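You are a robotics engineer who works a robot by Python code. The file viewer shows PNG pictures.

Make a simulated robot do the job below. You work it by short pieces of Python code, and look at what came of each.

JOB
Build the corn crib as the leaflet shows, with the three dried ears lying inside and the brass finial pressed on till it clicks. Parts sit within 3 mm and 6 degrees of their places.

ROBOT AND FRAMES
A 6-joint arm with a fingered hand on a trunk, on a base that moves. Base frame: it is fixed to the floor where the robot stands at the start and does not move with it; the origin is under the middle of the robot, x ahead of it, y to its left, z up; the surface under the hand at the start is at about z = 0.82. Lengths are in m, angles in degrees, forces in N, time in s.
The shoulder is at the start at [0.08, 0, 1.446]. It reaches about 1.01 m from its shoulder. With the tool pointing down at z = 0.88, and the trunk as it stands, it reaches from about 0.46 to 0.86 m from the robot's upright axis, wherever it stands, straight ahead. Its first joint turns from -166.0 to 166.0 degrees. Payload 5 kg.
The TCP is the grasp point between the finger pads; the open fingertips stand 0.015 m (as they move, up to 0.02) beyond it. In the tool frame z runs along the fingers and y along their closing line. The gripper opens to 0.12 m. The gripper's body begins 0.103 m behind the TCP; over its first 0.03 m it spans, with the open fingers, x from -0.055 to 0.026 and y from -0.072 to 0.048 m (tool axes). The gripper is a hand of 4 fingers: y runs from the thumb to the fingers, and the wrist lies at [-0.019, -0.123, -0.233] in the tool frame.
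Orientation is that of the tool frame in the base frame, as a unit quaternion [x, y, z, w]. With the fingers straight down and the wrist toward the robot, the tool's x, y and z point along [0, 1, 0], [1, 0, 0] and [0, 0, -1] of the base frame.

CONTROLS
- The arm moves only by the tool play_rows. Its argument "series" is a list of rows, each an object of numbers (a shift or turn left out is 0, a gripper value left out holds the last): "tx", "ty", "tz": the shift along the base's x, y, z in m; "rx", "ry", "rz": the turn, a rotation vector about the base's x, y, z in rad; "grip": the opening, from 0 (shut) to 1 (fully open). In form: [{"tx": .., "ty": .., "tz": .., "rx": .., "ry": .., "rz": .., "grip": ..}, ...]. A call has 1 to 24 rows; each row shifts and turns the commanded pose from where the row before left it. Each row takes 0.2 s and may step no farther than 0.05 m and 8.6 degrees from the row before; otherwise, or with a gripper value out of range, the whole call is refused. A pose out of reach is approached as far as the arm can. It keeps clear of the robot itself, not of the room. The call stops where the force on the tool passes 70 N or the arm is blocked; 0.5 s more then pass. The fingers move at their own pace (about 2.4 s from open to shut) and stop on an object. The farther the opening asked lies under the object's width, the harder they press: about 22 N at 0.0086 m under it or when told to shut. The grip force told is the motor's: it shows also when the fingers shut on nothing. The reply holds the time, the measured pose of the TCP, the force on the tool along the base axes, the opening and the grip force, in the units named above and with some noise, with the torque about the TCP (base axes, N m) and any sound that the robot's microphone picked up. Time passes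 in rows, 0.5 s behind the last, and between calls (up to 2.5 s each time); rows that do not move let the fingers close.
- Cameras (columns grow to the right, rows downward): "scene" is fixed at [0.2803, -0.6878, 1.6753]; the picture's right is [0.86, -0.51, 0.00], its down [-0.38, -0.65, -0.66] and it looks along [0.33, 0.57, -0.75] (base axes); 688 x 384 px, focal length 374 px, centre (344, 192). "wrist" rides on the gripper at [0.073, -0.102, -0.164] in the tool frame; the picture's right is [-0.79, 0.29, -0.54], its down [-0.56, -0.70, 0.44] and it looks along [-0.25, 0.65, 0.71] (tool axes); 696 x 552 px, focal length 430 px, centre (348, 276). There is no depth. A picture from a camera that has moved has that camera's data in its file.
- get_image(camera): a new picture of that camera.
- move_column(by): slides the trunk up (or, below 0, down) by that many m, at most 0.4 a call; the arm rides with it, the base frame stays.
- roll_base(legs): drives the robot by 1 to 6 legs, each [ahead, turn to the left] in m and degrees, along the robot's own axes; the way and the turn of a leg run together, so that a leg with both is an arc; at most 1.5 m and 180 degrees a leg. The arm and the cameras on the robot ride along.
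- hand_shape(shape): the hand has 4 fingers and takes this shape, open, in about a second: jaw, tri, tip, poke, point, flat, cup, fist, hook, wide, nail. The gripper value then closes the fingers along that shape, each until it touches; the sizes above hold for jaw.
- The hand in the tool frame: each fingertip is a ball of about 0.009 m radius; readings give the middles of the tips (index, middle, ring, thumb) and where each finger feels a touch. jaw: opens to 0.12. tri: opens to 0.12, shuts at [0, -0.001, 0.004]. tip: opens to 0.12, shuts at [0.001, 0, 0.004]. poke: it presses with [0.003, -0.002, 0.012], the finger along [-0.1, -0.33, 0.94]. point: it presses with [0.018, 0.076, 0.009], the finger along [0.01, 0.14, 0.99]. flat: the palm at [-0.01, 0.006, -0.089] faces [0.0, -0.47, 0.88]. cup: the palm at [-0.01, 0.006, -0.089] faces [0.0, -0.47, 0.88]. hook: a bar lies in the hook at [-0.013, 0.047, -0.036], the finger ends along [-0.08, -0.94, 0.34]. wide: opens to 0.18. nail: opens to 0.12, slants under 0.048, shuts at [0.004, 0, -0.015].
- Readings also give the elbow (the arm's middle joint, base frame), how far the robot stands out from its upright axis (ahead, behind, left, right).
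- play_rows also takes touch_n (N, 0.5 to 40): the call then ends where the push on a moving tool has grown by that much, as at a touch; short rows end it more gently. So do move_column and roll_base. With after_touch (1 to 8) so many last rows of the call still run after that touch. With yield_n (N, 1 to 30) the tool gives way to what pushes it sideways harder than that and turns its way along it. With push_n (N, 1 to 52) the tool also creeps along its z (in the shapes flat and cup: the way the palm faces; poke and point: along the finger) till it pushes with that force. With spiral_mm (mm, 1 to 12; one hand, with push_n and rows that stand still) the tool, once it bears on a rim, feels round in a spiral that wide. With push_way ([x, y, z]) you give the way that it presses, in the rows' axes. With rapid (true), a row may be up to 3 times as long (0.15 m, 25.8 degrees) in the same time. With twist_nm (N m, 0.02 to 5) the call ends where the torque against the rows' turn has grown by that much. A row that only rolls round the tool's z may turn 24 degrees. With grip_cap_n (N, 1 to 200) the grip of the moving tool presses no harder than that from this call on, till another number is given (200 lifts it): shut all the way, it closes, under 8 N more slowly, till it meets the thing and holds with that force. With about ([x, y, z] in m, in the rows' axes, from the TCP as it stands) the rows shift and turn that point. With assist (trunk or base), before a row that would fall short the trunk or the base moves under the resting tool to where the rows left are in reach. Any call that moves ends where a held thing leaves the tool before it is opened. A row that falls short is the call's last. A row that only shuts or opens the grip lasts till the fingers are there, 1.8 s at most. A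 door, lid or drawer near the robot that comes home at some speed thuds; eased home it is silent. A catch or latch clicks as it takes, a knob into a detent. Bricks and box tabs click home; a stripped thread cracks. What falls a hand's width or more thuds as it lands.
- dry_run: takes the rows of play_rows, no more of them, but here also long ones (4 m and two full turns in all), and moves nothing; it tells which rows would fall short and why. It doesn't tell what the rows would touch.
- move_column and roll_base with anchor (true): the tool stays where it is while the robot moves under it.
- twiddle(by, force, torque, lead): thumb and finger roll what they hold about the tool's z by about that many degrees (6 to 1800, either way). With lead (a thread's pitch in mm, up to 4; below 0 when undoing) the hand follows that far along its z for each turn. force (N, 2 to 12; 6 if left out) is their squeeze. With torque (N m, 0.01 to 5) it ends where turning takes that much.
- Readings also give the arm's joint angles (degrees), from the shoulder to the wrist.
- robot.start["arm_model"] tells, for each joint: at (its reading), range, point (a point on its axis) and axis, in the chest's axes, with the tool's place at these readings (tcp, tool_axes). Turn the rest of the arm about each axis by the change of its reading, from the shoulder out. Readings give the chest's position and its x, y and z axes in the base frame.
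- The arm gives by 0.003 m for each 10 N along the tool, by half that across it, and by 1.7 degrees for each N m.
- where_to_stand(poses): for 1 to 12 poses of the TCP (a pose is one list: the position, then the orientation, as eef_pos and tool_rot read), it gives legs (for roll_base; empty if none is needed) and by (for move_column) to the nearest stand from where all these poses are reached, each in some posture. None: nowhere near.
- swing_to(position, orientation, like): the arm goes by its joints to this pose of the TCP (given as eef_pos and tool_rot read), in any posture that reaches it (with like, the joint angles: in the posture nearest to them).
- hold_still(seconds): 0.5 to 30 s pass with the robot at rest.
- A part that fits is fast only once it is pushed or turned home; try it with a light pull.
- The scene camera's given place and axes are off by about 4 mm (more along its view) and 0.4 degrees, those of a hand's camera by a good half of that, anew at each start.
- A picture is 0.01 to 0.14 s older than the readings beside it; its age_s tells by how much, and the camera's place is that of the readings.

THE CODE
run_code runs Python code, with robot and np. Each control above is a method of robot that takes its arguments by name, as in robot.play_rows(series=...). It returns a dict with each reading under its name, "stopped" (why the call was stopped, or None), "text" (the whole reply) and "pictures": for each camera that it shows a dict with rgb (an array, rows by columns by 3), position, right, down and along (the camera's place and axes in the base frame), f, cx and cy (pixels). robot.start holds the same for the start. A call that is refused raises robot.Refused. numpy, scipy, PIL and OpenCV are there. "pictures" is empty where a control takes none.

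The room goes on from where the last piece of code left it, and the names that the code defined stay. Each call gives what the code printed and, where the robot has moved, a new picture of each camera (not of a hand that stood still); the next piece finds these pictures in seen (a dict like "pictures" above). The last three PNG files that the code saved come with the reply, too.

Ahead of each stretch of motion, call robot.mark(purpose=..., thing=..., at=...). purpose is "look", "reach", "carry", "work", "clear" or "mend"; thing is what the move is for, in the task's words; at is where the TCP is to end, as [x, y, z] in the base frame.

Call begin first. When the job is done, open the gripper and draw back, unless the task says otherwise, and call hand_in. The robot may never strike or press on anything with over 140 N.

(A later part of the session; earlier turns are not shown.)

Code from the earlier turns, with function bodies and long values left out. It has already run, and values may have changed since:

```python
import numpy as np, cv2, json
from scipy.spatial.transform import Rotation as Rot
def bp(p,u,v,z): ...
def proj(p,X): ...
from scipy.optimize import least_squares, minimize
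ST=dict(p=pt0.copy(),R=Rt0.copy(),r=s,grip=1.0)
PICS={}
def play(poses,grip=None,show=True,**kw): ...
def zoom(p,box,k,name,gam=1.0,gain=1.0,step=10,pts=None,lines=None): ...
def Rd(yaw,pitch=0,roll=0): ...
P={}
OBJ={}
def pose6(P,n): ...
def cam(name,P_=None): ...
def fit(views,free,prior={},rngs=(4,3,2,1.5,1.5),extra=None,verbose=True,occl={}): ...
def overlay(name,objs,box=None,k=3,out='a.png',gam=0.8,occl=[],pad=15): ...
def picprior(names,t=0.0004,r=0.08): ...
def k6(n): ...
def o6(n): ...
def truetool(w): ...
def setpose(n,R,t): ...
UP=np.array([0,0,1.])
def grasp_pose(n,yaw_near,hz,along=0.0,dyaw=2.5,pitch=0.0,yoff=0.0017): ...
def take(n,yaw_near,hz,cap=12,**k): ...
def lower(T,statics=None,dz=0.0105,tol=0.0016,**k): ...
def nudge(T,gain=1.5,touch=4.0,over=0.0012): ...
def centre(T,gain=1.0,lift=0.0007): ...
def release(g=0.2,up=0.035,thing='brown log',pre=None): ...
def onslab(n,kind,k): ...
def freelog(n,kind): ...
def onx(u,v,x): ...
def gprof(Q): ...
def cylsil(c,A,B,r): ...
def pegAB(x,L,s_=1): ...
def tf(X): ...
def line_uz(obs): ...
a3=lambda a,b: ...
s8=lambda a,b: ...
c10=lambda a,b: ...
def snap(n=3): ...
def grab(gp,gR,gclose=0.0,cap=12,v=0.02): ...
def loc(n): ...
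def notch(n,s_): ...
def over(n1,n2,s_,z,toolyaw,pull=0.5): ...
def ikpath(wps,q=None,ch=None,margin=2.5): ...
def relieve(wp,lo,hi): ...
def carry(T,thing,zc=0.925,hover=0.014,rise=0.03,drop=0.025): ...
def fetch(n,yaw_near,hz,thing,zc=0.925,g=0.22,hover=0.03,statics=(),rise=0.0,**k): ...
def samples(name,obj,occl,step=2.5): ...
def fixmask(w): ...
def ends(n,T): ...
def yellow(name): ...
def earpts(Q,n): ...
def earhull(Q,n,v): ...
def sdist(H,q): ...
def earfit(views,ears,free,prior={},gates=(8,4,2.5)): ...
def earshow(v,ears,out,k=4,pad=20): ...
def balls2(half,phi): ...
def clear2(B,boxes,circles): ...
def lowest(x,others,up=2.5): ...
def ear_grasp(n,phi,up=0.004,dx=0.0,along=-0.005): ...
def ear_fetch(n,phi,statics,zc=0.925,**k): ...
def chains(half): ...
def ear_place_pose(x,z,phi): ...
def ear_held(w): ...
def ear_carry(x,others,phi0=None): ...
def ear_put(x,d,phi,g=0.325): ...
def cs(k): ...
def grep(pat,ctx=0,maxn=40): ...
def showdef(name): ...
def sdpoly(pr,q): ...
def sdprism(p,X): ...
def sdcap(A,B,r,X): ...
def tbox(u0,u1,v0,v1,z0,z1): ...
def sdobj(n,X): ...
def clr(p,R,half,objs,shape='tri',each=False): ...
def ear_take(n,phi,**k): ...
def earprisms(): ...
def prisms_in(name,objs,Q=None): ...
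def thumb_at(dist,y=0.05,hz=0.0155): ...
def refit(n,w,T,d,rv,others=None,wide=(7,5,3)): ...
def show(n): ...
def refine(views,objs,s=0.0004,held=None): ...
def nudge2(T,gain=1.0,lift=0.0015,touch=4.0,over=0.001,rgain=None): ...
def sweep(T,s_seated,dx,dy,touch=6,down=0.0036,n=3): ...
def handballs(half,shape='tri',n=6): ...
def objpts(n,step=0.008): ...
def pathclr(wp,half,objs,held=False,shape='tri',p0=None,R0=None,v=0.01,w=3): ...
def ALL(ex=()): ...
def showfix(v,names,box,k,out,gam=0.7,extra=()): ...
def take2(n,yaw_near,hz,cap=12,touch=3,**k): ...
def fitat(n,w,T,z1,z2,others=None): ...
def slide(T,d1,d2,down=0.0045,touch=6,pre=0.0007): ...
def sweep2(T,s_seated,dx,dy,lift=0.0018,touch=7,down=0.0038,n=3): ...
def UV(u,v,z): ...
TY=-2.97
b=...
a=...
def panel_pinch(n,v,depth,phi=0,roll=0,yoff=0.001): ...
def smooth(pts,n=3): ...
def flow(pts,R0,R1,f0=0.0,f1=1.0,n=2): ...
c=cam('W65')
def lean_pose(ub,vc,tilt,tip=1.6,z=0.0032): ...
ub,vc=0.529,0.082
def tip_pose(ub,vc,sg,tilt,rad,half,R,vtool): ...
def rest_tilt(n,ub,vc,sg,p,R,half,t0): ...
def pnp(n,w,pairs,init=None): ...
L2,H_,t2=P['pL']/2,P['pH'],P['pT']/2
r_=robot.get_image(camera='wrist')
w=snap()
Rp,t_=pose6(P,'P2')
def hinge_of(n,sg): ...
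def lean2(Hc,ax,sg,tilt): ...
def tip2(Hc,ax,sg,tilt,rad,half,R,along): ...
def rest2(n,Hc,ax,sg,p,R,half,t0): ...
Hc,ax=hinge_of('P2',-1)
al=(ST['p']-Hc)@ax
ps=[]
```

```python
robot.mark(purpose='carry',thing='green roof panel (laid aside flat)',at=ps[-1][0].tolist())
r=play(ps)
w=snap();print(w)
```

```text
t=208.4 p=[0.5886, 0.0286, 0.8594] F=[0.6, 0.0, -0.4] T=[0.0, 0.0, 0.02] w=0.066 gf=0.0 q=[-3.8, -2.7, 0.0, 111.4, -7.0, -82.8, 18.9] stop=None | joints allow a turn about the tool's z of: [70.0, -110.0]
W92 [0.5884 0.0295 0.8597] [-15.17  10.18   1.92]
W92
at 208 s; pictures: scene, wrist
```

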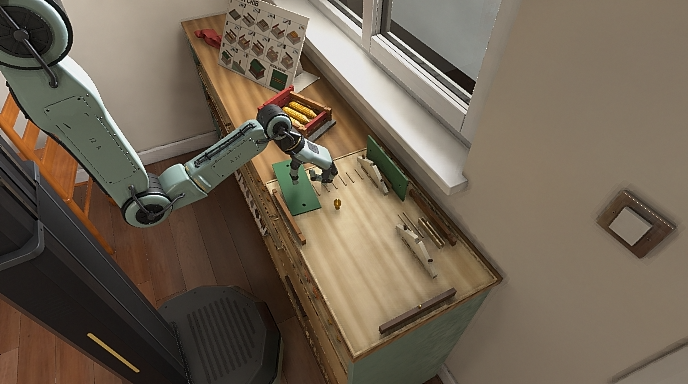

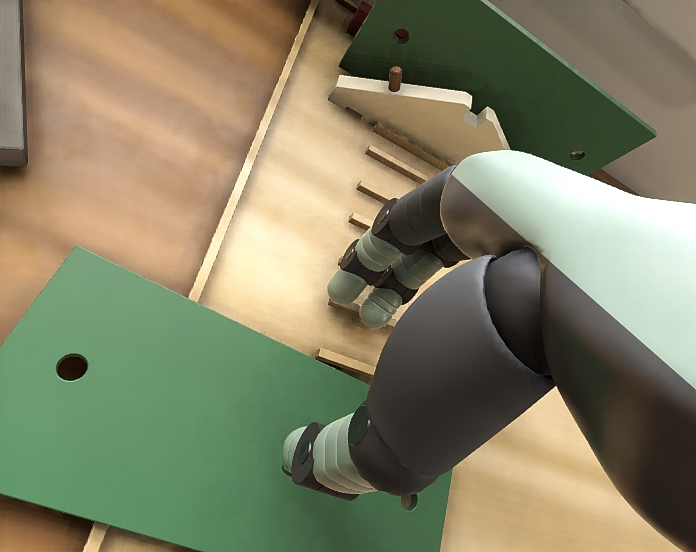

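```python
for n in ['pnp','fit','look','panel_pinch','lean2','tip2','rest2','hinge_of','clr','pathclr','handballs','ALL','tf','UV','overlay','zoom','showfix','save']:
    try: showdef(n)
    except Exception as e: print(n,e)
print(list(P.keys()))
```

```text
u in range((x0//step+1)*step,x1,step): D.line([(u-x0)*k,0,(u-x0)*k,6],fill=(0,255,255));D.text(((u-x0)*k-8,7),str(u),fill=(0,255,255))
        for v in range((y0//step+1)*step,y1,step): D.line([0,(v-y0)*k,6,(v-y0)*k],fill=(0,255,255));D.text((8,(v-y0)*k-5),str(v),fill=(0,255,255))
    if pts is not None:
        for u,v in pts: a_,b_=(u-x0)*k,(v-y0)*k;D.ellipse([a_-2,b_-2,a_+2,b_+2],fill=(0,255,0))
    if lines is not None:
        for A,B in lines: D.line([(A[0]-x0)*k,(A[1]-y0)*k,(B[0]-x0)*k,(B[1]-y0)*k],fill=(0,255,255))
    if name: I.save(name)
    return I

# showfix code109 def showfix(v,names,box,k,out,gam=0.7,extra=()):
    c=cam(v);L=[]
    for n in names:
        for A,B in edges_of(FIX[n] if n in FIX else OBJ[n](P)):
            X=np.linspace(A,B,max(2,int(np.linalg.norm(B-A)/0.004)));d=(X-c['position'])@c['along'];X=X[d>0.03]
            if len(X): L+=list(proj(c,X))
    I=zoom(PICS[v],box,k,None,gam=gam,step=20);D=ImageDraw.Draw(I)
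    for u,v_ in L: a,b=(u-box[0])*k,(v_-box[1])*k;D.rectangle([a-0.5,b-0.5,a+0.5,b+0.5],fill=(0,255,255))
    I.save(out)

# save code1 def save(rgb,name,box=None,k=1):
    im=Image.fromarray(np.asarray(rgb).astype('uint8'))
    if box: im=im.crop(box)
    if k!=1: im=im.resize((int(im.width*k),int(im.height*k)),Image.LANCZOS)
    im.save(name)

['tray', 'cB', 'cR', 'ov', 'h', 'nw', 'nd', 'w', 'sW', 'sL', 'sT', 'sh', 'slab.x', 'slab.y', 'slab.z', 'slab.yaw', 'wc.tx', 'wc.ty', 'wc.tz', 'wc.rx', 'wc.ry', 'wc.rz', 'sc.tx', 'sc.ty', 'sc.tz', 'sc.rx', 'sc.ry', 'sc.rz', 'B1.x', 'B1.y', 'B1.yaw', 'B2.x', 'B2.y', 'B2.yaw', 'B3.x', 'B3.y', 'B3.yaw', 'B4.x', 'B4.y', 'B4.yaw', 'B5.x', 'B5.y', 'B5.yaw', 'R1.x', 'R1.y', 'R1.yaw', 'R2.x', 'R2.y', 'R2.yaw', 'R3.x', 'R3.y', 'R3.yaw', 'R4.x', 'R4.y', 'R4.yaw', 'B6.x', 'B6.y', 'B6.yaw', 'pL', 'pH', 'pT', 'P1.x', 'P1.y', 'P1.yaw', 'P1.roll', 'P2.x', 'P2.y', 'P2.yaw', 'P2.roll', 'W0.tx', 'W0.ty', 'W0.tz', 'W0.rx', 'W0.ry', 'W0.rz', 'W1.tx', 'W1.ty', 'W1.tz', 'W1.rx', 'W1.ry', 'W1.rz', 'W2.tx', 'W2.ty', 'W2.tz', 'W2.rx', 'W2.ry', 'W2.rz', 'W3.tx', 'W3.ty', 'W3.tz', 'W3.rx', 'W3.ry', 'W3.rz', 'W4.tx', 'W4.ty', 'W4.tz', 'W4.rx', 'W4.ry', 'W4.rz', 'gL', 'gE', 'gang', 'gw', 'gnw', 'gnz', 'rh', 'rL', 'g.ang', 'G2.x', 'G2.y', 'G2.yaw', 'G1.x', 'G1.y', 'G1.yaw', 'RG.x', 'RG.y', 'RG.yaw', 'FL.x', 'FL.y', 'FL.yaw', 'fL', 'fp', 'fw', 'fh', 'fb', 'fc', 'fcw', 'fcL', 'W5.tx', 'W5.ty', 'W5.tz', 'W5.rx', 'W5.ry', 'W5.rz', 'B4.z', 'W6.tx', 'W6.ty', 'W6.tz', 'W6.rx', 'W6.ry', 'W6.rz', 'B4.pitch', 'B4.roll', 'W7.tx', 'W7.ty', 'W7.tz', 'W7.rx', 'W7.ry', 'W7.rz', 'sx0', 'sy0', 'scB', 'sw', 'snw', 'snd', 'scR', 'sov', 'W8.tx', 'W8.ty', 'W8.tz', 'W8.rx', 'W8.ry', 'W8.rz', 'W9.tx', 'W9.ty', 'W9.tz', 'W9.rx', 'W9.ry', 'W9.rz', 'W10.tx', 'W10.ty', 'W10.tz', 'W10.rx',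 'W10.ry', 'W10.rz', 'W11.tx', 'W11.ty', 'W11.tz', 'W11.rx', 'W11.ry', 'W11.rz', 'B5.z', 'B5.pitch', 'B5.roll', 'W12.tx', 'W12.ty', 'W12.tz', 'W12.rx', 'W12.ry', 'W12.rz', 'W13.tx', 'W13.ty', 'W13.tz', 'W13.rx', 'W13.ry', 'W13.rz', 'W14.tx', 'W14.ty', 'W14.tz', 'W14.rx', 'W14.ry', 'W14.rz', 'W15.tx', 'W15.ty', 'W15.tz', 'W15.rx', 'W15.ry', 'W15.rz', 'W16.tx', 'W16.ty', 'W16.tz', 'W16.rx', 'W16.ry', 'W16.rz', 'W17.tx', 'W17.ty', 'W17.tz', 'W17.rx', 'W17.ry', 'W17.rz', 'B4.dz', 'B5.dz', 'B4t.x', 'B4t.y', 'B4t.yaw', 'B5t.x', 'B5t.y', 'B5t.yaw', 'h13.x', 'h13.y', 'h13.yaw', 'h13.z', 'W18.tx', 'W18.ty', 'W18.tz', 'W18.rx', 'W18.ry', 'W18.rz', 'FL.z', 'FL.pitch', 'FL.roll', 'W19.tx', 'W19.ty', 'W19.tz', 'W19.rx', 'W19.ry', 'W19.rz', 'W20.tx', 'W20.ty', 'W20.tz', 'W20.rx', 'W20.ry', 'W20.rz', 'W21.tx', 'W21.ty', 'W21.tz', 'W21.rx', 'W21.ry', 'W21.rz', 'W22.tx', 'W22.ty', 'W22.tz', 'W22.rx', 'W22.ry', 'W22.rz', 'W23.tx', 'W23.ty', 'W23.tz', 'W23.rx', 'W23.ry', 'W23.rz', 'W24.tx', 'W24.ty', 'W24.tz', 'W24.rx', 'W24.ry', 'W24.rz', 'W25.tx', 'W25.ty', 'W25.tz', 'W25.rx', 'W25.ry', 'W25.rz', 'gzt', 'W26.tx', 'W26.ty', 'W26.tz', 'W26.rx', 'W26.ry', 'W26.rz', 'R1.z', 'R1.pitch', 'R1.roll', 'W27.tx', 'W27.ty', 'W27.tz', 'W27.rx', 'W27.ry', 'W27.rz', 'W28.tx', 'W28.ty', 'W28.tz', 'W28.rx', 'W28.ry', 'W28.rz', 'W29.tx', 'W29.ty', 'W29.tz', 'W29.rx', 'W29.ry', 'W29.rz', 'W30.tx', 'W30.ty', 'W30.tz', 'W30.rx', 'W30.ry', 'W30.rz', 'W31.tx', 'W31.ty', 'W31.tz', 'W31.rx', 'W31.ry', 'W31.rz', 'W32.tx', 'W32.ty', 'W32.tz', 'W32.rx', 'W32.ry', 'W32.rz', 'W33.tx', 'W33.ty', 'W33.tz', 'W33.rx', 'W33.ry', 'W33.rz', 'R2.z', 'R2.pitch', 'R2.roll', 'W34.tx', 'W34.ty', 'W34.tz', 'W34.rx', 'W34.ry', 'W34.rz', 'W35.tx', 'W35.ty', 'W35.tz', 'W35.rx', 'W35.ry', 'W35.rz', 'W36.tx', 'W36.ty', 'W36.tz', 'W36.rx',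 'W36.ry', 'W36.rz', 'W37.tx', 'W37.ty', 'W37.tz', 'W37.rx', 'W37.ry', 'W37.rz', 'W38.tx', 'W38.ty', 'W38.tz', 'W38.rx', 'W38.ry', 'W38.rz', 'eL', 'ez', 'er0', 'er1', 'er2', 'er3', 'er4', 'er5', 'er6', 'er7', 'E1.x', 'E1.y', 'E1.yaw', 'E2.x', 'E2.y', 'E2.yaw', 'E3.x', 'E3.y', 'E3.yaw', 'W39.tx', 'W39.ty', 'W39.tz', 'W39.rx', 'W39.ry', 'W39.rz', 'E1.z', 'W40.tx', 'W40.ty', 'W40.tz', 'W40.rx', 'W40.ry', 'W40.rz', 'W41.tx', 'W41.ty', 'W41.tz', 'W41.rx', 'W41.ry', 'W41.rz', 'E1.pitch', 'E1.roll', 'W42.tx', 'W42.ty', 'W42.tz', 'W42.rx', 'W42.ry', 'W42.rz', 'W43.tx', 'W43.ty', 'W43.tz', 'W43.rx', 'W43.ry', 'W43.rz', 'E2.z', 'W44.tx', 'W44.ty', 'W44.tz', 'W44.rx', 'W44.ry', 'W44.rz', 'W45.tx', 'W45.ty', 'W45.tz', 'W45.rx', 'W45.ry', 'W45.rz', 'E2.pitch', 'E2.roll', 'W46.tx', 'W46.ty', 'W46.tz', 'W46.rx', 'W46.ry', 'W46.rz', 'W47.tx', 'W47.ty', 'W47.tz', 'W47.rx', 'W47.ry', 'W47.rz', 'E3.z', 'W48.tx', 'W48.ty', 'W48.tz', 'W48.rx', 'W48.ry', 'W48.rz', 'W49.tx', 'W49.ty', 'W49.tz', 'W49.rx', 'W49.ry', 'W49.rz', 'E3.pitch', 'E3.roll', 'W50.tx', 'W50.ty', 'W50.tz', 'W50.rx', 'W50.ry', 'W50.rz', 'W51.tx', 'W51.ty', 'W51.tz', 'W51.rx', 'W51.ry', 'W51.rz', 'B3.z', 'B3.pitch', 'B3.roll', 'W53.tx', 'W53.ty', 'W53.tz', 'W53.rx', 'W53.ry', 'W53.rz', 'W54.tx', 'W54.ty', 'W54.tz', 'W54.rx', 'W54.ry', 'W54.rz', 'W55.tx', 'W55.ty', 'W55.tz', 'W55.rx', 'W55.ry', 'W55.rz', 'W56.tx', 'W56.ty', 'W56.tz', 'W56.rx', 'W56.ry', 'W56.rz', 'W57.tx', 'W57.ty', 'W57.tz', 'W57.rx', 'W57.ry', 'W57.rz', 'W58.tx', 'W58.ty', 'W58.tz', 'W58.rx', 'W58.ry', 'W58.rz', 'W59.tx', 'W59.ty', 'W59.tz', 'W59.rx', 'W59.ry', 'W59.rz', 'W60.tx', 'W60.ty', 'W60.tz', 'W60.rx', 'W60.ry', 'W60.rz', 'W61.tx', 'W61.ty', 'W61.tz', 'W61.rx', 'W61.ry', 'W61.rz', 'W62.tx', 'W62.ty', 'W62.tz', 'W62.rx', 'W62.ry', 'W62.rz', 'W63.tx',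 'W63.ty', 'W63.tz', 'W63.rx', 'W63.ry', 'W63.rz', 'W64.tx', 'W64.ty', 'W64.tz', 'W64.rx', 'W64.ry', 'W64.rz', 'W65.tx', 'W65.ty', 'W65.tz', 'W65.rx', 'W65.ry', 'W65.rz', 'B2.z', 'B2.pitch', 'B2.roll', 'W67.tx', 'W67.ty', 'W67.tz', 'W67.rx', 'W67.ry', 'W67.rz', 'W68.tx', 'W68.ty', 'W68.tz', 'W68.rx', 'W68.ry', 'W68.rz', 'W69.tx', 'W69.ty', 'W69.tz', 'W69.rx', 'W69.ry', 'W69.rz', 'W70.tx', 'W70.ty', 'W70.tz', 'W70.rx', 'W70.ry', 'W70.rz', 'W71.tx', 'W71.ty', 'W71.tz', 'W71.rx', 'W71.ry', 'W71.rz', 'W72.tx', 'W72.ty', 'W72.tz', 'W72.rx', 'W72.ry', 'W72.rz', 'W73.tx', 'W73.ty', 'W73.tz', 'W73.rx', 'W73.ry', 'W73.rz', 'W74.tx', 'W74.ty', 'W74.tz', 'W74.rx', 'W74.ry', 'W74.rz', 'W75.tx', 'W75.ty', 'W75.tz', 'W75.rx', 'W75.ry', 'W75.rz', 'R3.z', 'R3.pitch', 'R3.roll', 'W77.tx', 'W77.ty', 'W77.tz', 'W77.rx', 'W77.ry', 'W77.rz', 'W78.tx', 'W78.ty', 'W78.tz', 'W78.rx', 'W78.ry', 'W78.rz', 'W79.tx', 'W79.ty', 'W79.tz', 'W79.rx', 'W79.ry', 'W79.rz', 'W80.tx', 'W80.ty', 'W80.tz', 'W80.rx', 'W80.ry', 'W80.rz', 'W81.tx', 'W81.ty', 'W81.tz', 'W81.rx', 'W81.ry', 'W81.rz', 'W82.tx', 'W82.ty', 'W82.tz', 'W82.rx', 'W82.ry', 'W82.rz', 'W83.tx', 'W83.ty', 'W83.tz', 'W83.rx', 'W83.ry', 'W83.rz', 'W84.tx', 'W84.ty', 'W84.tz', 'W84.rx', 'W84.ry', 'W84.rz', 'W85.tx', 'W85.ty', 'W85.tz', 'W85.rx', 'W85.ry', 'W85.rz', 'W86.tx', 'W86.ty', 'W86.tz', 'W86.rx', 'W86.ry', 'W86.rz', 'P2.z', 'P2.pitch', 'W88.tx', 'W88.ty', 'W88.tz', 'W88.rx', 'W88.ry', 'W88.rz', 'W89.tx', 'W89.ty', 'W89.tz', 'W89.rx', 'W89.ry', 'W89.rz', 'W90.tx', 'W90.ty', 'W90.tz', 'W90.rx', 'W90.ry', 'W90.rz', 'W91.tx', 'W91.ty', 'W91.tz', 'W91.rx', 'W91.ry', 'W91.rz']
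at 208 s; pictures: none, as the robot has not moved
```

```python
for n in ['pnp','fit','look','panel_pinch','lean2','tip2','rest2','hinge_of']:
    try: showdef(n)
    except Exception as e: print(n,e)
```

```text
# pnp code130 def pnp(n,w,pairs,init=None):
    c=cam(w);keys=o6(n)
    def f(x):
        R=Rot.from_euler('ZYX',x[3:],degrees=True).as_matrix();return np.concatenate([proj(c,(x[:3]+R@np.array(X))[None])[0]-uv for X,uv in pairs])
    R,t=init or pose6(P,n);s_=least_squares(f,np.r_[t,Rot.from_matrix(R).as_euler('ZYX',degrees=True)],x_scale=[.001]*3+[1]*3)
    setpose(n,Rot.from_euler('ZYX',s_.x[3:],degrees=True).as_matrix(),s_.x[:3]);print('pnp',s_.x,abs(s_.fun).max())

# fit code14 def fit(views,free,prior={},rngs=(4,3,2,1.5,1.5),extra=None,verbose=True,occl={}):
    """views: {pic:[objs]}; prior: {key:(mean,sigma)}"""
    for k in free: P.setdefault(k,0.0)
    scl=np.array([scale_of(k) for k in free]);x00=np.array([P[k] for k in free])/scl
    for rg in rngs:
        D=[]
        for v,objs in views.items():
            oc=prisms_in(v,list(objs)+list(occl.get(v,[])))
            for o in objs:
                idx,ts,q,T=samples(v,o,oc)
                if len(idx)==0: continue
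                m,N,ok,w=measure(v,q,T,rg if PICS[v]['cx']==348 else min(rg,2.5))
                if ok.any(): D.append((v,o,idx[ok],ts[ok],m[ok],N[ok],w[ok]))
        def parts(x):
            Q=dict(P);Q.update(zip(free,x*scl));Es={o:edges_of(OBJ[o](Q)) for o in {d[1] for d in D}};Cs={v:cam(v,Q) for v in views};out=[]
            for v,o,idx,ts,m,N,w in D:
                E=Es[o];X=E[idx,0]+(E[idx,1]-E[idx,0])*ts[:,None];out.append(((proj(Cs[v],X)-m)*N).sum(1))
            return Q,out
        x=np.array([P[k] for k in free])/scl
        for it in range(4):
            Q,out=parts(x);r0=np.concatenate(out);w=np.concatenate([d[6] for d in D])
            sw=np.sqrt(w/(1+(r0/max(0.4,rg*0.25))**2))/0.8
            def f(x):
                Q,out=parts(x);e=[(Q[k]-a)/b for k,(a,b) in prior.items() if k in Q]
                return np.r_[np.concatenate(out)*sw,e,(x-x00)/30,extra(Q) if extra else []]
            F=f(x)
            if it%2==0 or True: J=np.stack([(f(x+np.eye(len(x))[i]*0.01)-F)/0.01 for i in range(len(x))],1)
            H=J.T@J;dx=-np.linalg.solve(H+1e-6*np.eye(len(x)),J.T@F);x=x+dx
            if abs(dx).max()<0.03: break
        P.update(zip(free,(x*scl).tolist()))
    sg=np.sqrt(np.diag(np.linalg.inv(H)));Q,out=parts(x)
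    if verbose:
        print('; '.join(f"{k}={P[k]*(1000 if s_==0.001 else 1):.{3 if s_==0.01 else 2}f}±{g:.2f}" for k,s_,g in zip(free,scl,sg)))
        print('  '.join(f"{d[0]}/{d[1]}:{len(o)},{np.median(abs(o)):.2f}" for d,o in zip(D,out)))

# look code24 def look(statics,objs=(),rngs=(4,3,2,1.5),out='a.png',box=None,k=3,w=None,keys=None):
    w=w or snap();ks=keys if keys is not None else xy(*objs)
    fit({w:list(statics)+list(objs)},k6(w)+ks,picprior([w],0.0008,0.15),rngs=rngs)
    ST['p'],ST['R']=truetool(w)
    if out: overlay(w,list(statics)+list(objs),box=box or (60,120,560,552),k=k,out=out)
    return w

# panel_pinch code122 def panel_pinch(n,v,depth,phi=0,roll=0,yoff=0.001):
    Rp,tp_=pose6(P,n);c0=tf(tp_);c=tp_-Rp[:,0]*(v-c0[1])*np.sign(-Rp[1,0])+Rp[:,2]*(P['pH']-depth)
    R=Rd(wrap(P[n+'.yaw']+90),-phi,roll);return c-R@np.array([0,-yoff,0.0045]),R

# lean2 code131 def lean2(Hc,ax,sg,tilt):
    y0=np.cross(UP,ax);y0/=np.linalg.norm(y0);R=Rot.from_rotvec(ax*np.radians(sg*tilt)).as_matrix()@np.c_[ax,y0,np.cross(ax,y0)]
    return R,Hc+R[:,1]*P['pT']/2*sg

# tip2 code131 def tip2(Hc,ax,sg,tilt,rad,half,R,along):
    f,t=chains(half);b=np.array([0,f[0,0]-1,f[0,1]+1.5] if sg<0 else [0,t[0,0]+0.5,t[0,1]+3.8])/1000
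    Rp,_=lean2(Hc,ax,sg,tilt);return Hc+ax*along+Rp[:,2]*rad-sg*Rp[:,1]*0.009-R@b

# rest2 code131 def rest2(n,Hc,ax,sg,p,R,half,t0):
    B=handballs(half,n=12);X=B[:,:3]@R.T+p;under=(B[:,1]*sg<0)&(B[:,2]>-0.04)&(B[:,0]>-0.02);pr=OBJ[n](P)[0]
    for t in np.arange(t0,89,0.25):
        d=sdprism((pr[0],pr[1],pr[2],*lean2(Hc,ax,sg,t)),X)-B[:,3]
        if d[under].min()<0: break
    return t,round(1000*d[~under].min(),1)

# hinge_of code131 def hinge_of(n,sg):
    Rp,t_=pose6(P,n);return t_-Rp[:,1]*P['pT']/2*sg,Rp[:,0]
at 208 s; pictures: none, as the robot has not moved
```

```python
for n in ['clr','pathclr','handballs','ALL','tf','UV','overlay','getpose','setpose','refit','refine']:
    try: showdef(n)
    except Exception as e: print(n,e)
```

```text
# clr code73 def clr(p,R,half,objs,shape='tri',each=False):
    B=handballs(half,shape);X=B[:,:3]@R.T+p;o={n:round(1000*float((sdobj(n,X)-B[:,3]).min()),1) for n in objs}
    return o if each else min(o.values())

# pathclr code108 def pathclr(wp,half,objs,held=False,shape='tri',p0=None,R0=None,v=0.01,w=3):
    ps=plan(wp,p0=p0,R0=R0,v=v,w=w,ease=False);B=handballs(half,shape);o={}
    X=np.concatenate([B[:,:3]@R.T+p for p,R in ps]);r=np.tile(B[:,3],len(ps))
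    for n in objs:
        d=(sdobj(n,X)-r).reshape(len(ps),-1).min(1);o[n]=(round(1000*float(d.min()),1),round(int(d.argmin())/max(1,len(ps)-1),2))
    print('hand',{k:v for k,v in o.items() if v[0]<25})
    if held:
        Q=objpts(HELD['n'])@HELD['R'].T+HELD['t'];X=np.concatenate([Q@R.T+p for p,R in ps]);o2={}
        for n in objs:
            if n==HELD['n']: continue
            d=sdobj(n,X).reshape(len(ps),-1).min(1);o2[n]=(round(1000*float(d.min()),1),round(int(d.argmin())/max(1,len(ps)-1),2))
        print('held',{k:v for k,v in o2.items() if v[0]<25})
    return o

# handballs code107 def handballs(half,shape='tri',n=6):
    f,t=chains(half);o=[]
    def ch(c,xs):
        c=np.c_[xs,c];return np.concatenate([np.linspace(c[i],c[i+1],n+2*(i==2)) for i in range(len(c)-1)])
    xs={'tri':[(12,12,12,11),(-12,-12,-12,-12)],'jaw':[(8,9,10,11),(-14,-13,-13,-12),(-36,-35,-35,-34)],'tip':[(2,5,8,11)]}[shape]
    for x in xs: o.append(ch(f,x));o.append([(x[0],f[0,0]-1.0,f[0,1]+1.5,9)])
    if shape!='jaw':
        cur=np.array([(-8,-66,9),(2,-48,9.3),(22,-26,10),(36,-80,13)])
        o.append(ch(cur,(-34,-34,-34,-34)))
        if shape=='tip': o.append(ch(cur,(-12,-12,-12,-12)))
    o.append(ch(t,(0,1,3,0)));o.append([(1,t[0,0]+0.5,t[0,1]+3.8,9)])
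    for x in(-40,-25,-8,9): o.append(np.linspace((x,33,-96,18),(x,-45,-136,20),9))
    o.append(np.linspace((-19,-60,-150,36),(-19,-123,-233,42),5));o.append([(73,-102,-164,28)])
    return np.concatenate(o)/1000

# ALL code108 def ALL(ex=()):
    return [n for n in BUILT+['B1','R3','R4','B6','G1','G2','P1','P2','RG']+list(FIX) if n not in ex and n not in('erail',)]

# tf code46 def tf(X): return np.asarray(X)@Rt_          # tray-aligned coordinates (u toward wall, v left)

# UV code120 def UV(u,v,z): return np.array([u,v,z])@Rt_.T

# overlay code14 def overlay(name,objs,box=None,k=3,out='a.png',gam=0.8,occl=[],pad=15):
    oc=prisms_in(name,list(objs)+occl);pts=np.concatenate([samples(name,o,oc,step=2)[2] for o in objs])
    if box is None: box=(*(pts.min(0)-pad),*(pts.max(0)+pad))
    I=zoom(PICS[name],box,k,None,gam=gam,step=20);D=ImageDraw.Draw(I);x0,y0=max(0,int(box[0])),max(0,int(box[1]))
    for u,v in pts: a,b=(u-x0)*k,(v-y0)*k;D.ellipse([a-1,b-1,a+1,b+1],fill=(0,255,255))
    if out: I.save(out)
    return I

# getpose none
# setpose code24 def setpose(n,R,t):
    y,p_,r_=Rot.from_matrix(R).as_euler('ZYX',degrees=True);P.update({n+'.x':t[0],n+'.y':t[1],n+'.z':t[2],n+'.yaw':y,n+'.pitch':p_,n+'.roll':r_})

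# refit code93 def refit(n,w,T,d,rv,others=None,wide=(7,5,3)):
    Rs=pose6(P,'slab')[0];others=[b for b in BUILT if b!=n] if others is None else others
    setpose(n,Rot.from_rotvec(Rs@np.radians(rv)).as_matrix()@T[0],T[1]+Rs@np.array(d)/1000)
    if wide: fit({w:others},k6(w),picprior([w],0.0012,0.2),rngs=wide,occl={w:[n]},verbose=False)
    fit({w:others+[n]},k6(w)+o6(n),{**picprior([w],0.0012,0.2),n+'.roll':(0,2.0)},rngs=(5,3,2,1.5));err(n,T);ends(n,T)

# refine code102 def refine(views,objs,s=0.0004,held=None):
    pr={k:(P[k],s if k[-1]!='w' else s*500) for k in xy(*objs)}
    fr=sum([k6(v) for v in views],[])+xy(*objs)
    fit(views,fr,{**picprior(list(views),0.0012,0.2),**pr},rngs=(2,1.5,1.5),verbose=False,occl={} if held is None else held)
    for n in objs: show(n)
at 208 s; pictures: none, as the robot has not moved
```

```python
print(pose6(P,'P2'),[P['P2.'+k] for k in ('yaw','pitch','roll')])
Hc,ax=hinge_of('P2',-1);print(Hc,tf(Hc),ax)
R_,t_=lean2(Hc,ax,-1,87.5);setpose('P2',R_,t_)
overlay('W92',['P2','G1','P1'],box=(0,0,696,552),k=2,out='a.png')
showdef('cam');showdef('prisms_in');print(OBJ['P2'](P))
```

```text
(array([[-0.2611,  0.5663,  0.7817],
       [-0.9647, -0.1238, -0.2324],
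       [-0.0348, -0.8148,  0.5787]]), array([0.5241, 0.0572, 0.8347])) [-105.14188502385176, 1.994859449754163, -54.618724383563034]
[0.5257 0.0569 0.8324] [0.5221 0.084  0.8324] [-0.2611 -0.9647 -0.0348]
# cam code14 def cam(name,P_=None):
    Q=P_ or P;p=PICS[name];k='wc' if p['cx']==348 else 'sc'
    C=np.stack([p['right'],p['down'],p['along']],1);U,_,Vt=np.linalg.svd(C);C=U@Vt
    dp=np.array([Q.get(k+'.'+a,0)+Q.get(name+'.'+a,0) for a in('tx','ty','tz')]);dr=np.radians([Q.get(k+'.'+a,0)+Q.get(name+'.'+a,0) for a in('rx','ry','rz')])
    C2=C@Rot.from_rotvec(dr).as_matrix()
    return dict(position=p['position']+C@dp,right=C2[:,0],down=C2[:,1],along=C2[:,2],f=p['f']*(1+Q.get(k+'.df',0)),cx=p['cx'],cy=p['cy'],rgb=p['rgb'])

# prisms_in code83 def prisms_in(name,objs,Q=None): return _pi(name,objs,Q)+(earprisms() if 'slab' in objs else [])

[(array([[ 0.1098,  0.0913],
       [-0.1098,  0.0913],
       [-0.1098,  0.    ],
       [ 0.1098,  0.    ]]), -0.0028967138883415834, 0.0028967138883415834, array([[-0.2611,  0.0512,  0.964 ],
       [-0.9647,  0.0222, -0.2624],
       [-0.0348, -0.9984,  0.0436]]), array([0.5256, 0.0568, 0.8353]))]
at 208 s; pictures: a.png
```

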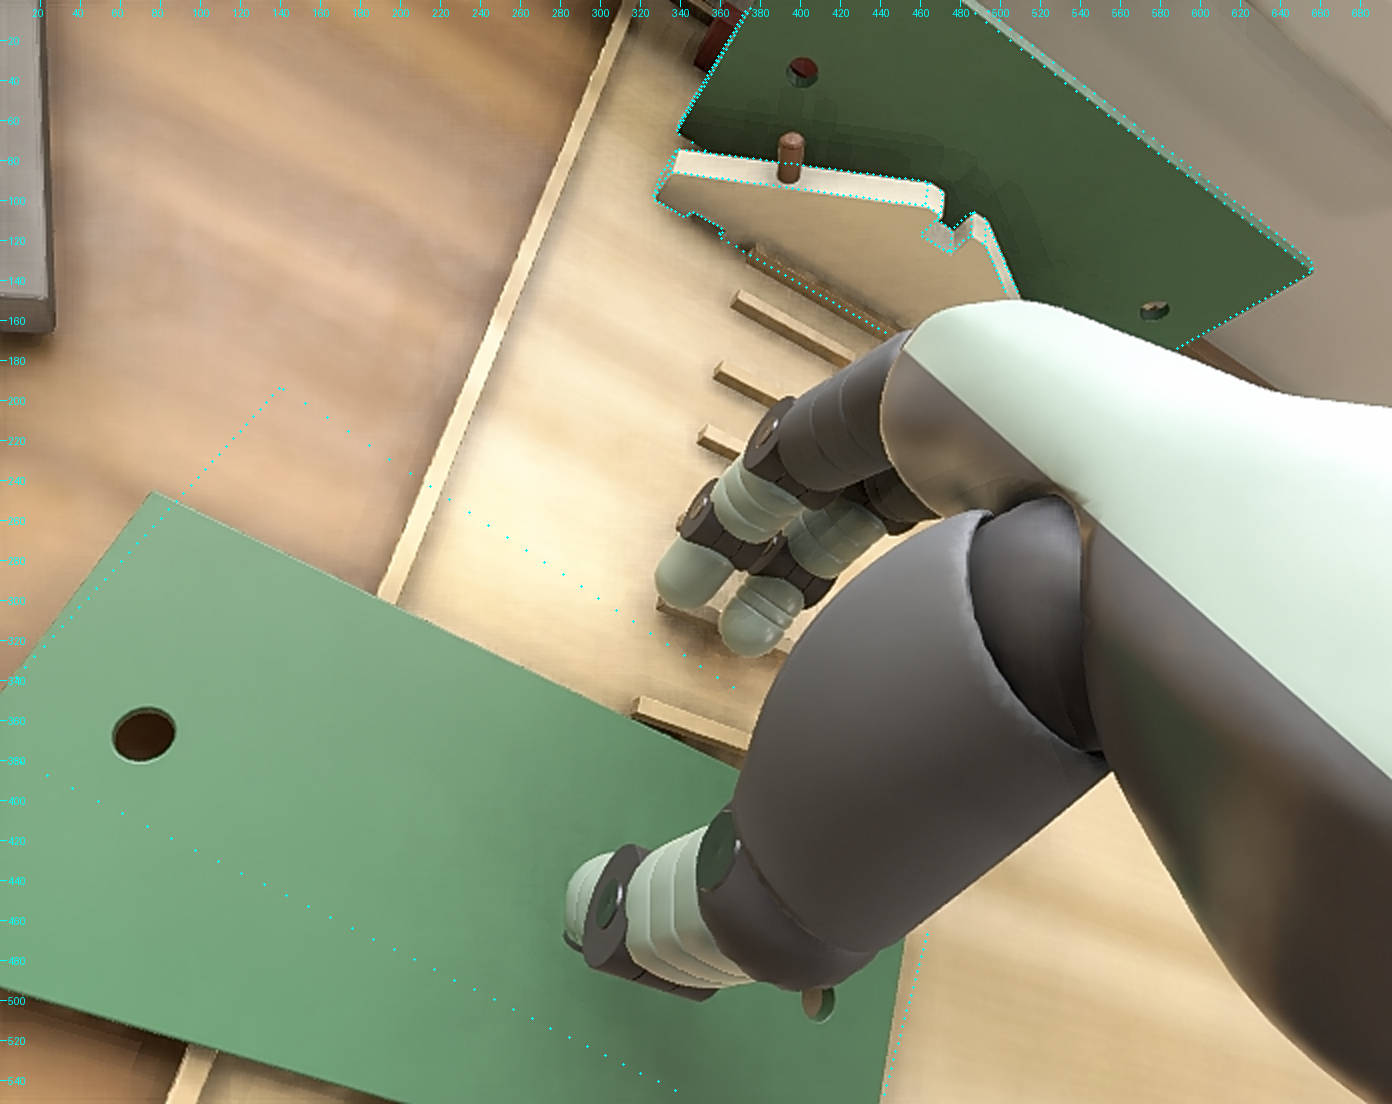

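```python
c=cam('W92');print(bp(c,(76,246),0.839),bp(c,(72,367),0.839),bp(c,(409,500),0.835))
a=bp(c,(72,367),0.839);b=bp(c,(409,500),0.8345);ax=(b-a)/np.linalg.norm(b-a);print(np.linalg.norm(b-a))
y0=np.cross(ax,np.cross(UP,ax));y0=-y0/np.linalg.norm(y0);Rn=np.c_[ax,y0,np.cross(ax,y0)];tn=(a+b)/2+y0*P['pT']/2-Rn[:,2]*P['pH']/2
setpose('P2',Rn,tn)
fit({'W92':['P2','G1','P1']},k6('W92')+o6('P2'),{**picprior(['W92'],0.0012,0.2)},rngs=(7,5,3,2,1.5))
overlay('W92',['P2','G1','P1'],box=(0,0,696,552),k=2,out='a.png')
Rp,t_=pose6(P,'P2')
for X in [(-.1098,0,0),(.1098,0,0),(.1098,0,.0913),(-.1098,0,.0913)]: print(tf(t_+Rp@np.array(X)))
print(sdobj('B1',objpts('P2')@Rp.T+t_).min())
overlay('S92',['P2','B1','G1','P1'],box=(240,120,440,300),k=6,out='b.png')
```

```text
Traceback (most recent call last):
  File "code138", line 1, in <module>
    c=cam('W92');print(bp(c,(76,246),0.839),bp(c,(72,367),0.839),bp(c,(409,500),0.835))
                       ~~^^^^^^^^^^^^^^^^^^
TypeError: bp() missing 1 required positional argument: 'z'
at 208 s; pictures: none, as the robot has not moved
```

```python
showdef('bp')
c=cam('W92');print(bp(c,76,246,0.839))
a=bp(c,72,367,0.839);b=bp(c,409,500,0.8345);ax=(b-a)/np.linalg.norm(b-a);print(np.linalg.norm(b-a))
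y0=np.cross(ax,np.cross(UP,ax));y0=-y0/np.linalg.norm(y0);Rn=np.c_[ax,y0,np.cross(ax,y0)];tn=(a+b)/2+y0*P['pT']/2-Rn[:,2]*P['pH']/2
setpose('P2',Rn,tn)
fit({'W92':['P2','G1','P1']},k6('W92')+o6('P2'),{**picprior(['W92'],0.0012,0.2)},rngs=(7,5,3,2,1.5))
overlay('W92',['P2','G1','P1'],box=(0,0,696,552),k=2,out='a.png')
Rp,t_=pose6(P,'P2')
for X in [(-.1098,0,0),(.1098,0,0),(.1098,0,.0913),(-.1098,0,.0913)]: print(tf(t_+Rp@np.array(X)))
print(sdobj('B1',objpts('P2')@Rp.T+t_).min())
overlay('S92',['P2','B1','G1','P1'],box=(240,120,440,300),k=6,out='b.png')
```

```text
# bp code2 def bp(p,u,v,z):
    o,d=ray(p,u,v); return o+d*(z-o[2])/d[2]

[0.6105 0.154  0.839 ]
0.17051242817912976
W92.tx=-0.79±0.54; W92.ty=-1.18±0.63; W92.tz=0.83±0.41; W92.rx=-0.09±0.12; W92.ry=0.10±0.09; W92.rz=0.00±0.05; P2.x=504.32±0.30; P2.y=59.28±0.38; P2.z=834.31±1.00; P2.yaw=-98.55±0.12; P2.pitch=1.68±0.18; P2.roll=-90.01±0.71
W92/P2:103,0.16  W92/G1:182,0.20  W92/P1:158,0.21
[0.5112 0.1946 0.8375]
[ 0.4899 -0.0239  0.8311]
[ 0.5808 -0.0328  0.8311]
[0.6021 0.1857 0.8375]
0.0023215541619452723
at 208 s; pictures: a.png, b.png
```

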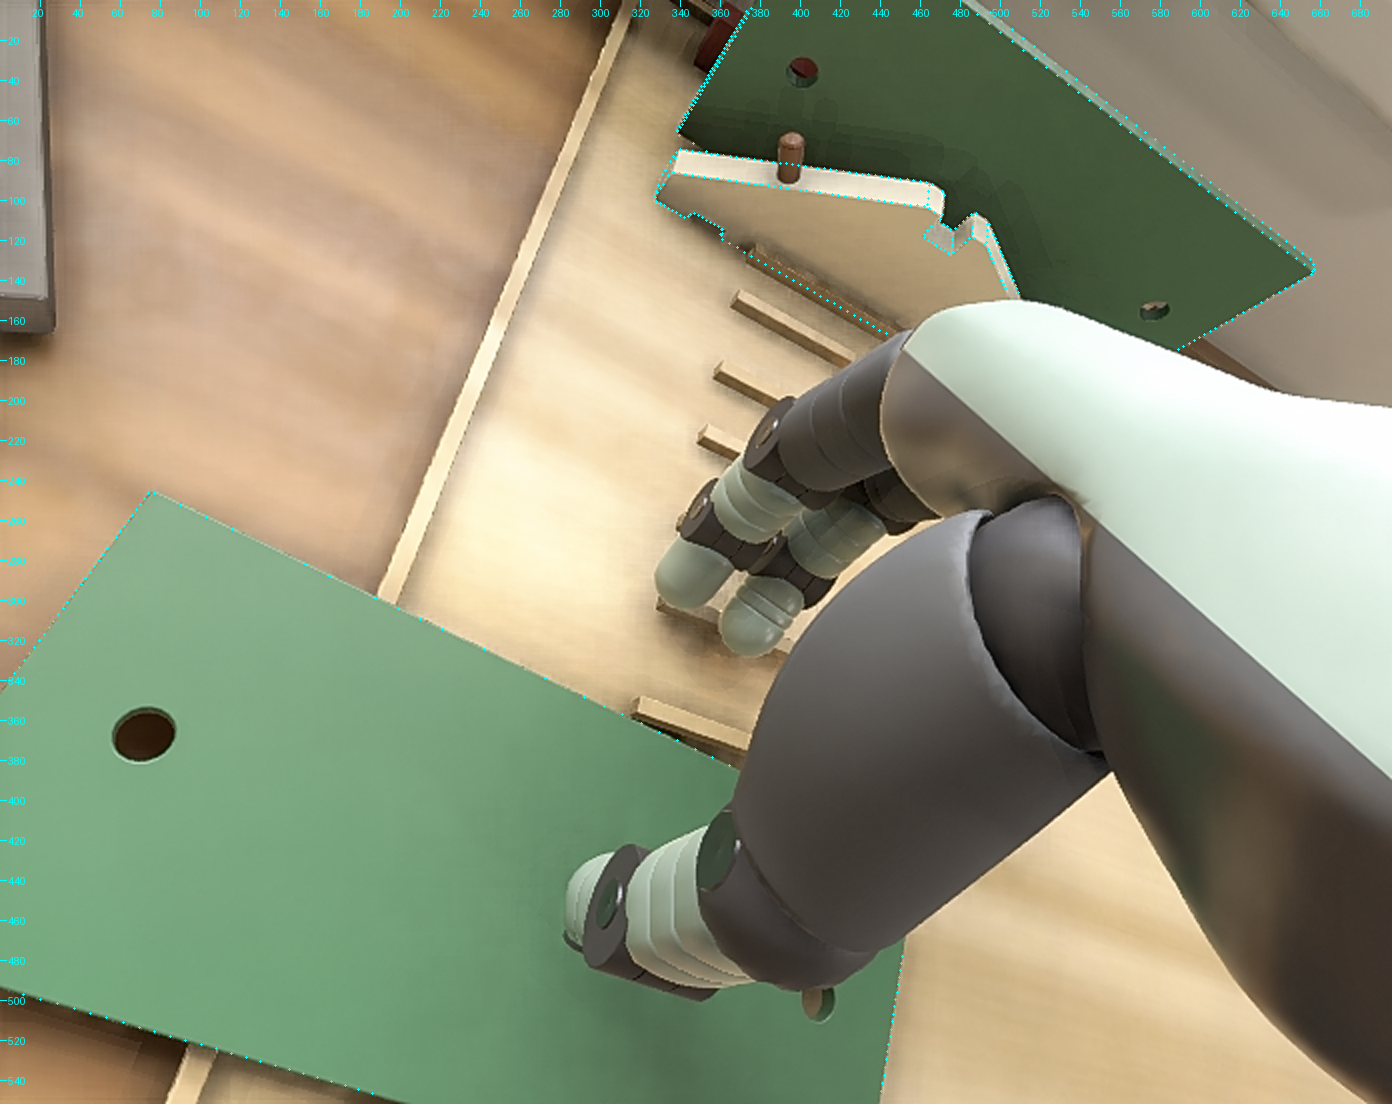

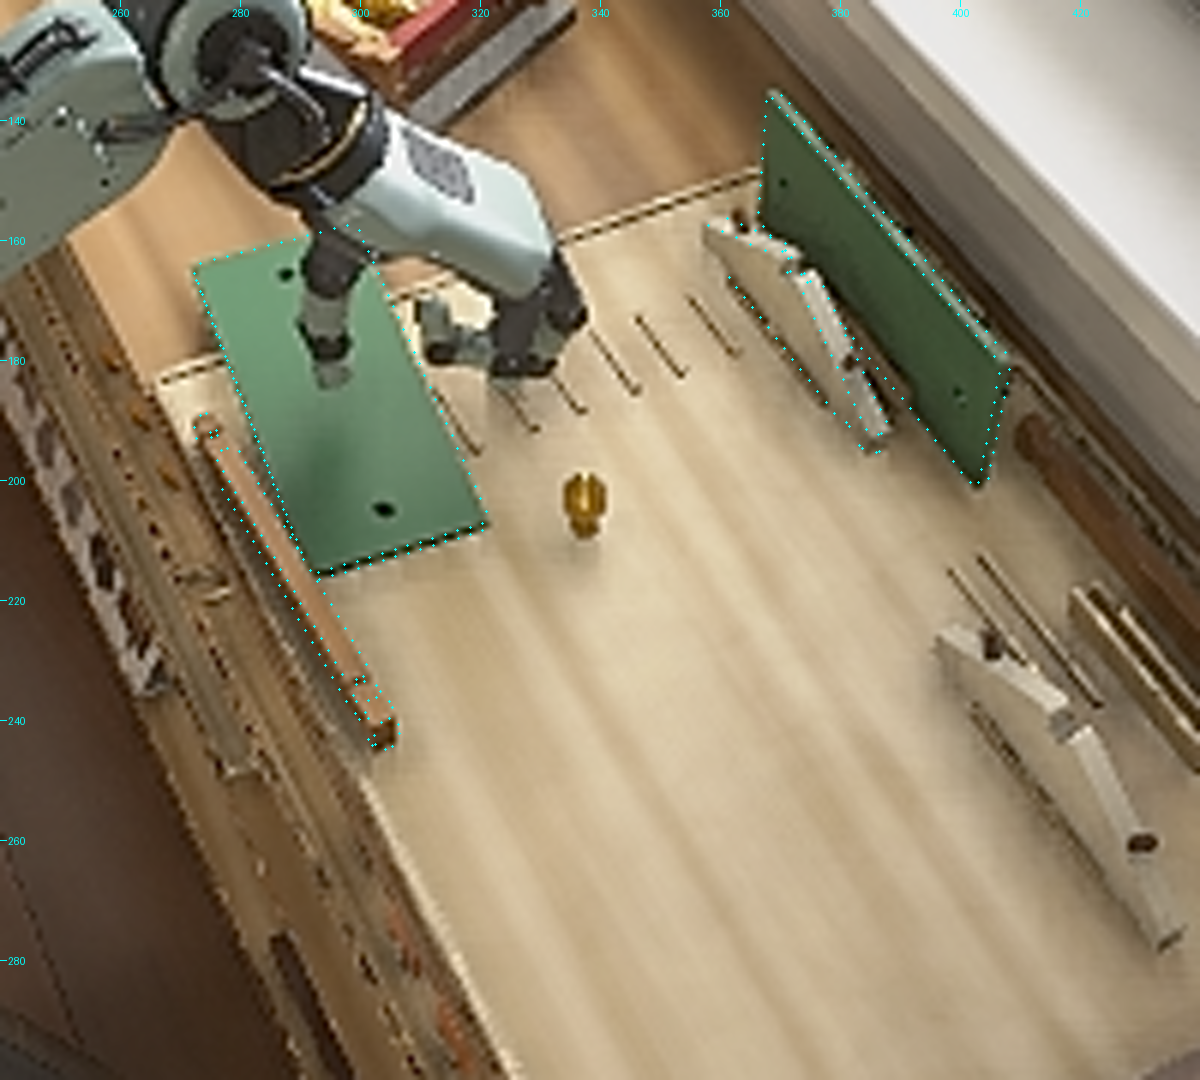

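```python
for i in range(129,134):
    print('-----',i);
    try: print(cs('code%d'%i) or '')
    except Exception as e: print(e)
showdef('chains')
```

```text
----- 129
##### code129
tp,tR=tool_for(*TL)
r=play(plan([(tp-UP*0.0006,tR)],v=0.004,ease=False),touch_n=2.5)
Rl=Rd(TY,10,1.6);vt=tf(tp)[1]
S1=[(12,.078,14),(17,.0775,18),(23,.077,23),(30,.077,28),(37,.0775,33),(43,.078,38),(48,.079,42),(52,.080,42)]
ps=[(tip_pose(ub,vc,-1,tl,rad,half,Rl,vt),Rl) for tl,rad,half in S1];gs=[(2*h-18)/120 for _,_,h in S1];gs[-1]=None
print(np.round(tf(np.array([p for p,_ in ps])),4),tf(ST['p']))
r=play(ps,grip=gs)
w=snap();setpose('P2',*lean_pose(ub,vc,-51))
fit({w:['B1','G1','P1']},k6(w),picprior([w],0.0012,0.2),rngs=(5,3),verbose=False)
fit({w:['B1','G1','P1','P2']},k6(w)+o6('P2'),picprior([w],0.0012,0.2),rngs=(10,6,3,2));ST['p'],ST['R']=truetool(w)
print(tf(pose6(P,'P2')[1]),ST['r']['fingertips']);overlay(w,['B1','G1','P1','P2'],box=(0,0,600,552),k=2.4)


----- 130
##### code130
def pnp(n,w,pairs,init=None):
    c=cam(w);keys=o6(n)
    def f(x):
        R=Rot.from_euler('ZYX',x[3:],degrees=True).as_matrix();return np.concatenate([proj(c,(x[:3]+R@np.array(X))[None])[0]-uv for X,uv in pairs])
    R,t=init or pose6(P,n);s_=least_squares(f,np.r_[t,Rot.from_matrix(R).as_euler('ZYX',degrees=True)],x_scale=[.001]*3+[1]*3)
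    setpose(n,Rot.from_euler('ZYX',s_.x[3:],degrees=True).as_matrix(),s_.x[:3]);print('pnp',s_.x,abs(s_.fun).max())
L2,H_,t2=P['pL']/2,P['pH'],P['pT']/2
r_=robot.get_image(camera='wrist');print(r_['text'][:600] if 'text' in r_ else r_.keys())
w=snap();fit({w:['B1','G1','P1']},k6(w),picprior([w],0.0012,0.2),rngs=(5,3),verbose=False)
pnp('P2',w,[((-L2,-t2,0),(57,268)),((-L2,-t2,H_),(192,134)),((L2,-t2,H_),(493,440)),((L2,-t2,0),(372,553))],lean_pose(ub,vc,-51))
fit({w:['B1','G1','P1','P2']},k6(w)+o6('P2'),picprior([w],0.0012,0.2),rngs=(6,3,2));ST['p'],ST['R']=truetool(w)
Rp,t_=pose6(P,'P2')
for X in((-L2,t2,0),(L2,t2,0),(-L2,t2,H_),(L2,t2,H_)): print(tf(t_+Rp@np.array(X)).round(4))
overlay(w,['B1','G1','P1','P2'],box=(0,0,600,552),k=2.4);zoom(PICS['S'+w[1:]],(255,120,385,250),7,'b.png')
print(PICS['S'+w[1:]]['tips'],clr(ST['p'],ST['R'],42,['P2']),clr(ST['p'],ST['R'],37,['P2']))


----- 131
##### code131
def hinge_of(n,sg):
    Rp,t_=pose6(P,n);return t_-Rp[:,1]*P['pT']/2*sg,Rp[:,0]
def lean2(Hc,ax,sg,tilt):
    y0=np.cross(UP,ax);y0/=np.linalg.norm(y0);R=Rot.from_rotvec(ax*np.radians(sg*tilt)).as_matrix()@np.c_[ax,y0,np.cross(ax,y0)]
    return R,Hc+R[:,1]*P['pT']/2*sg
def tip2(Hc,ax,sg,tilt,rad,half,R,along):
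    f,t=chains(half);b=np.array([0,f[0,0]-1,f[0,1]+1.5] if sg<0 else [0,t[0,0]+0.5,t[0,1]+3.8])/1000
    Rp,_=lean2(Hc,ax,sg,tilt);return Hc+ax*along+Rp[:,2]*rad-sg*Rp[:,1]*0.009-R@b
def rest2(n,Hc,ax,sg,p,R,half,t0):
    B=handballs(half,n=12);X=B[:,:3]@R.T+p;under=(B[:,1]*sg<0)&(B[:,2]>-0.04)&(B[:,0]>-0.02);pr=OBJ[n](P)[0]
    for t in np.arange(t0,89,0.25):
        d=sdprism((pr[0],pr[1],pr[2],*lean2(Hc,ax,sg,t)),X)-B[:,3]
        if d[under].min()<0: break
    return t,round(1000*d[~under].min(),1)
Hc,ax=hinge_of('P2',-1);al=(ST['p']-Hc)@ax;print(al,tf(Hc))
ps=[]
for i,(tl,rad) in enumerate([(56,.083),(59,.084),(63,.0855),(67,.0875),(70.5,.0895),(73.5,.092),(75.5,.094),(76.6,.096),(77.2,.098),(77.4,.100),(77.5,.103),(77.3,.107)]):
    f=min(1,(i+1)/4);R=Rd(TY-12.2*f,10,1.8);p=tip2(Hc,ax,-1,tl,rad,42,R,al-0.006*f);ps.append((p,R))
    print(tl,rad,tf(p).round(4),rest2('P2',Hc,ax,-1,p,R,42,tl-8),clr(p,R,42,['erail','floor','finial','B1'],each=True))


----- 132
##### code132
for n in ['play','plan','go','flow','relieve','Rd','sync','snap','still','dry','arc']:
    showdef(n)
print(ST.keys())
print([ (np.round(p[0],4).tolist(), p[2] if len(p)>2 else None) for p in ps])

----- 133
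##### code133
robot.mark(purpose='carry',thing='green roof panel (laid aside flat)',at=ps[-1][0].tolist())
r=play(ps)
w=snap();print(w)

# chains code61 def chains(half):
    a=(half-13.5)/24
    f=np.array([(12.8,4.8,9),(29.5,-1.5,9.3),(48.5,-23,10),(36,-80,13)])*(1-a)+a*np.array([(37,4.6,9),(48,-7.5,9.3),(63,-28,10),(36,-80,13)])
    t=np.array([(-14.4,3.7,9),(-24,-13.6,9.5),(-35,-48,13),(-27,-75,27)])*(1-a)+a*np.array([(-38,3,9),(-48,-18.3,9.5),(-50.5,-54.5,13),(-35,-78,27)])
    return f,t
at 208 s; pictures: none, as the robot has not moved
```

```python
OB=list(dict.fromkeys(ALL()))
print(tf(pose6(P,'P1')[1]),P['P1.yaw'],P['P1.roll'],tf(pose6(P,'G1')[1]),tf(pose6(P,'B6')[1]),tf(pose6(P,'R4')[1]))
def near(p,R,half,ex=(),lim=15,shape='tri'):
    o=clr(p,R,half,[n for n in OB if n not in ex],shape=shape,each=True);return {k:v for k,v in o.items() if v<lim}
for phi in(8,12,16,20,24):
  for depth in(0.045,0.055,0.064):
    gp,gR=panel_pinch('P1',-0.102,depth,phi,0)
    B=handballs(12);X=B[:,:3]@gR.T+gp;m=B[:,2]<-0.02;dP=round(1000*(sdobj('P1',X[m])-B[m,3]).min(),1)
    print(phi,depth,gp[2].round(3),'open',near(gp,gR,19,['P1'],10),'P1body',dP,'lift',near(gp+UP*0.023,gR,12,['P1'],10))
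```

```text
[ 0.8083 -0.0107  0.8283] -92.94062984720685 0.03128273192850486 [0.7751 0.0117 0.8283] [ 0.8434 -0.2083  0.8283] [0.8501 0.014  0.8283]
8 0.045 0.879 open {'sill': -2.3} P1body 6.0 lift {'sill': -6.6}
8 0.055 0.869 open {'sill': 1.3} P1body 6.0 lift {'sill': -4.3}
8 0.064 0.86 open {'B6': 3.6, 'sill': 2.9} P1body 6.0 lift {'sill': -1.9}
12 0.045 0.879 open {'sill': 2.1} P1body 5.9 lift {'sill': -4.9}
12 0.055 0.869 open {'sill': 6.1} P1body 5.9 lift {'sill': -1.4}
12 0.064 0.86 open {'B6': 4.7, 'sill': 9.8} P1body 5.9 lift {'sill': 1.8}
16 0.045 0.879 open {'sill': 5.1} P1body 5.8 lift {'sill': -1.7}
16 0.055 0.869 open {'sill': 9.9} P1body 5.8 lift {'sill': 2.0}
16 0.064 0.86 open {'B6': 5.6} P1body 5.8 lift {'sill': 5.6}
20 0.045 0.879 open {'sill': 8.4} P1body 5.8 lift {'sill': -0.4}
20 0.055 0.869 open {} P1body 5.8 lift {'sill': 4.4}
20 0.064 0.86 open {'B6': 6.7, 'floor': 9.3} P1body 5.2 lift {'sill': 8.7}
24 0.045 0.879 open {} P1body 5.6 lift {'sill': 2.1}
24 0.055 0.869 open {} P1body 4.9 lift {'sill': 7.2}
24 0.064 0.86 open {'B6': 7.8, 'floor': 8.2} P1body 1.9 lift {}
at 208 s; pictures: none, as the robot has not moved
```

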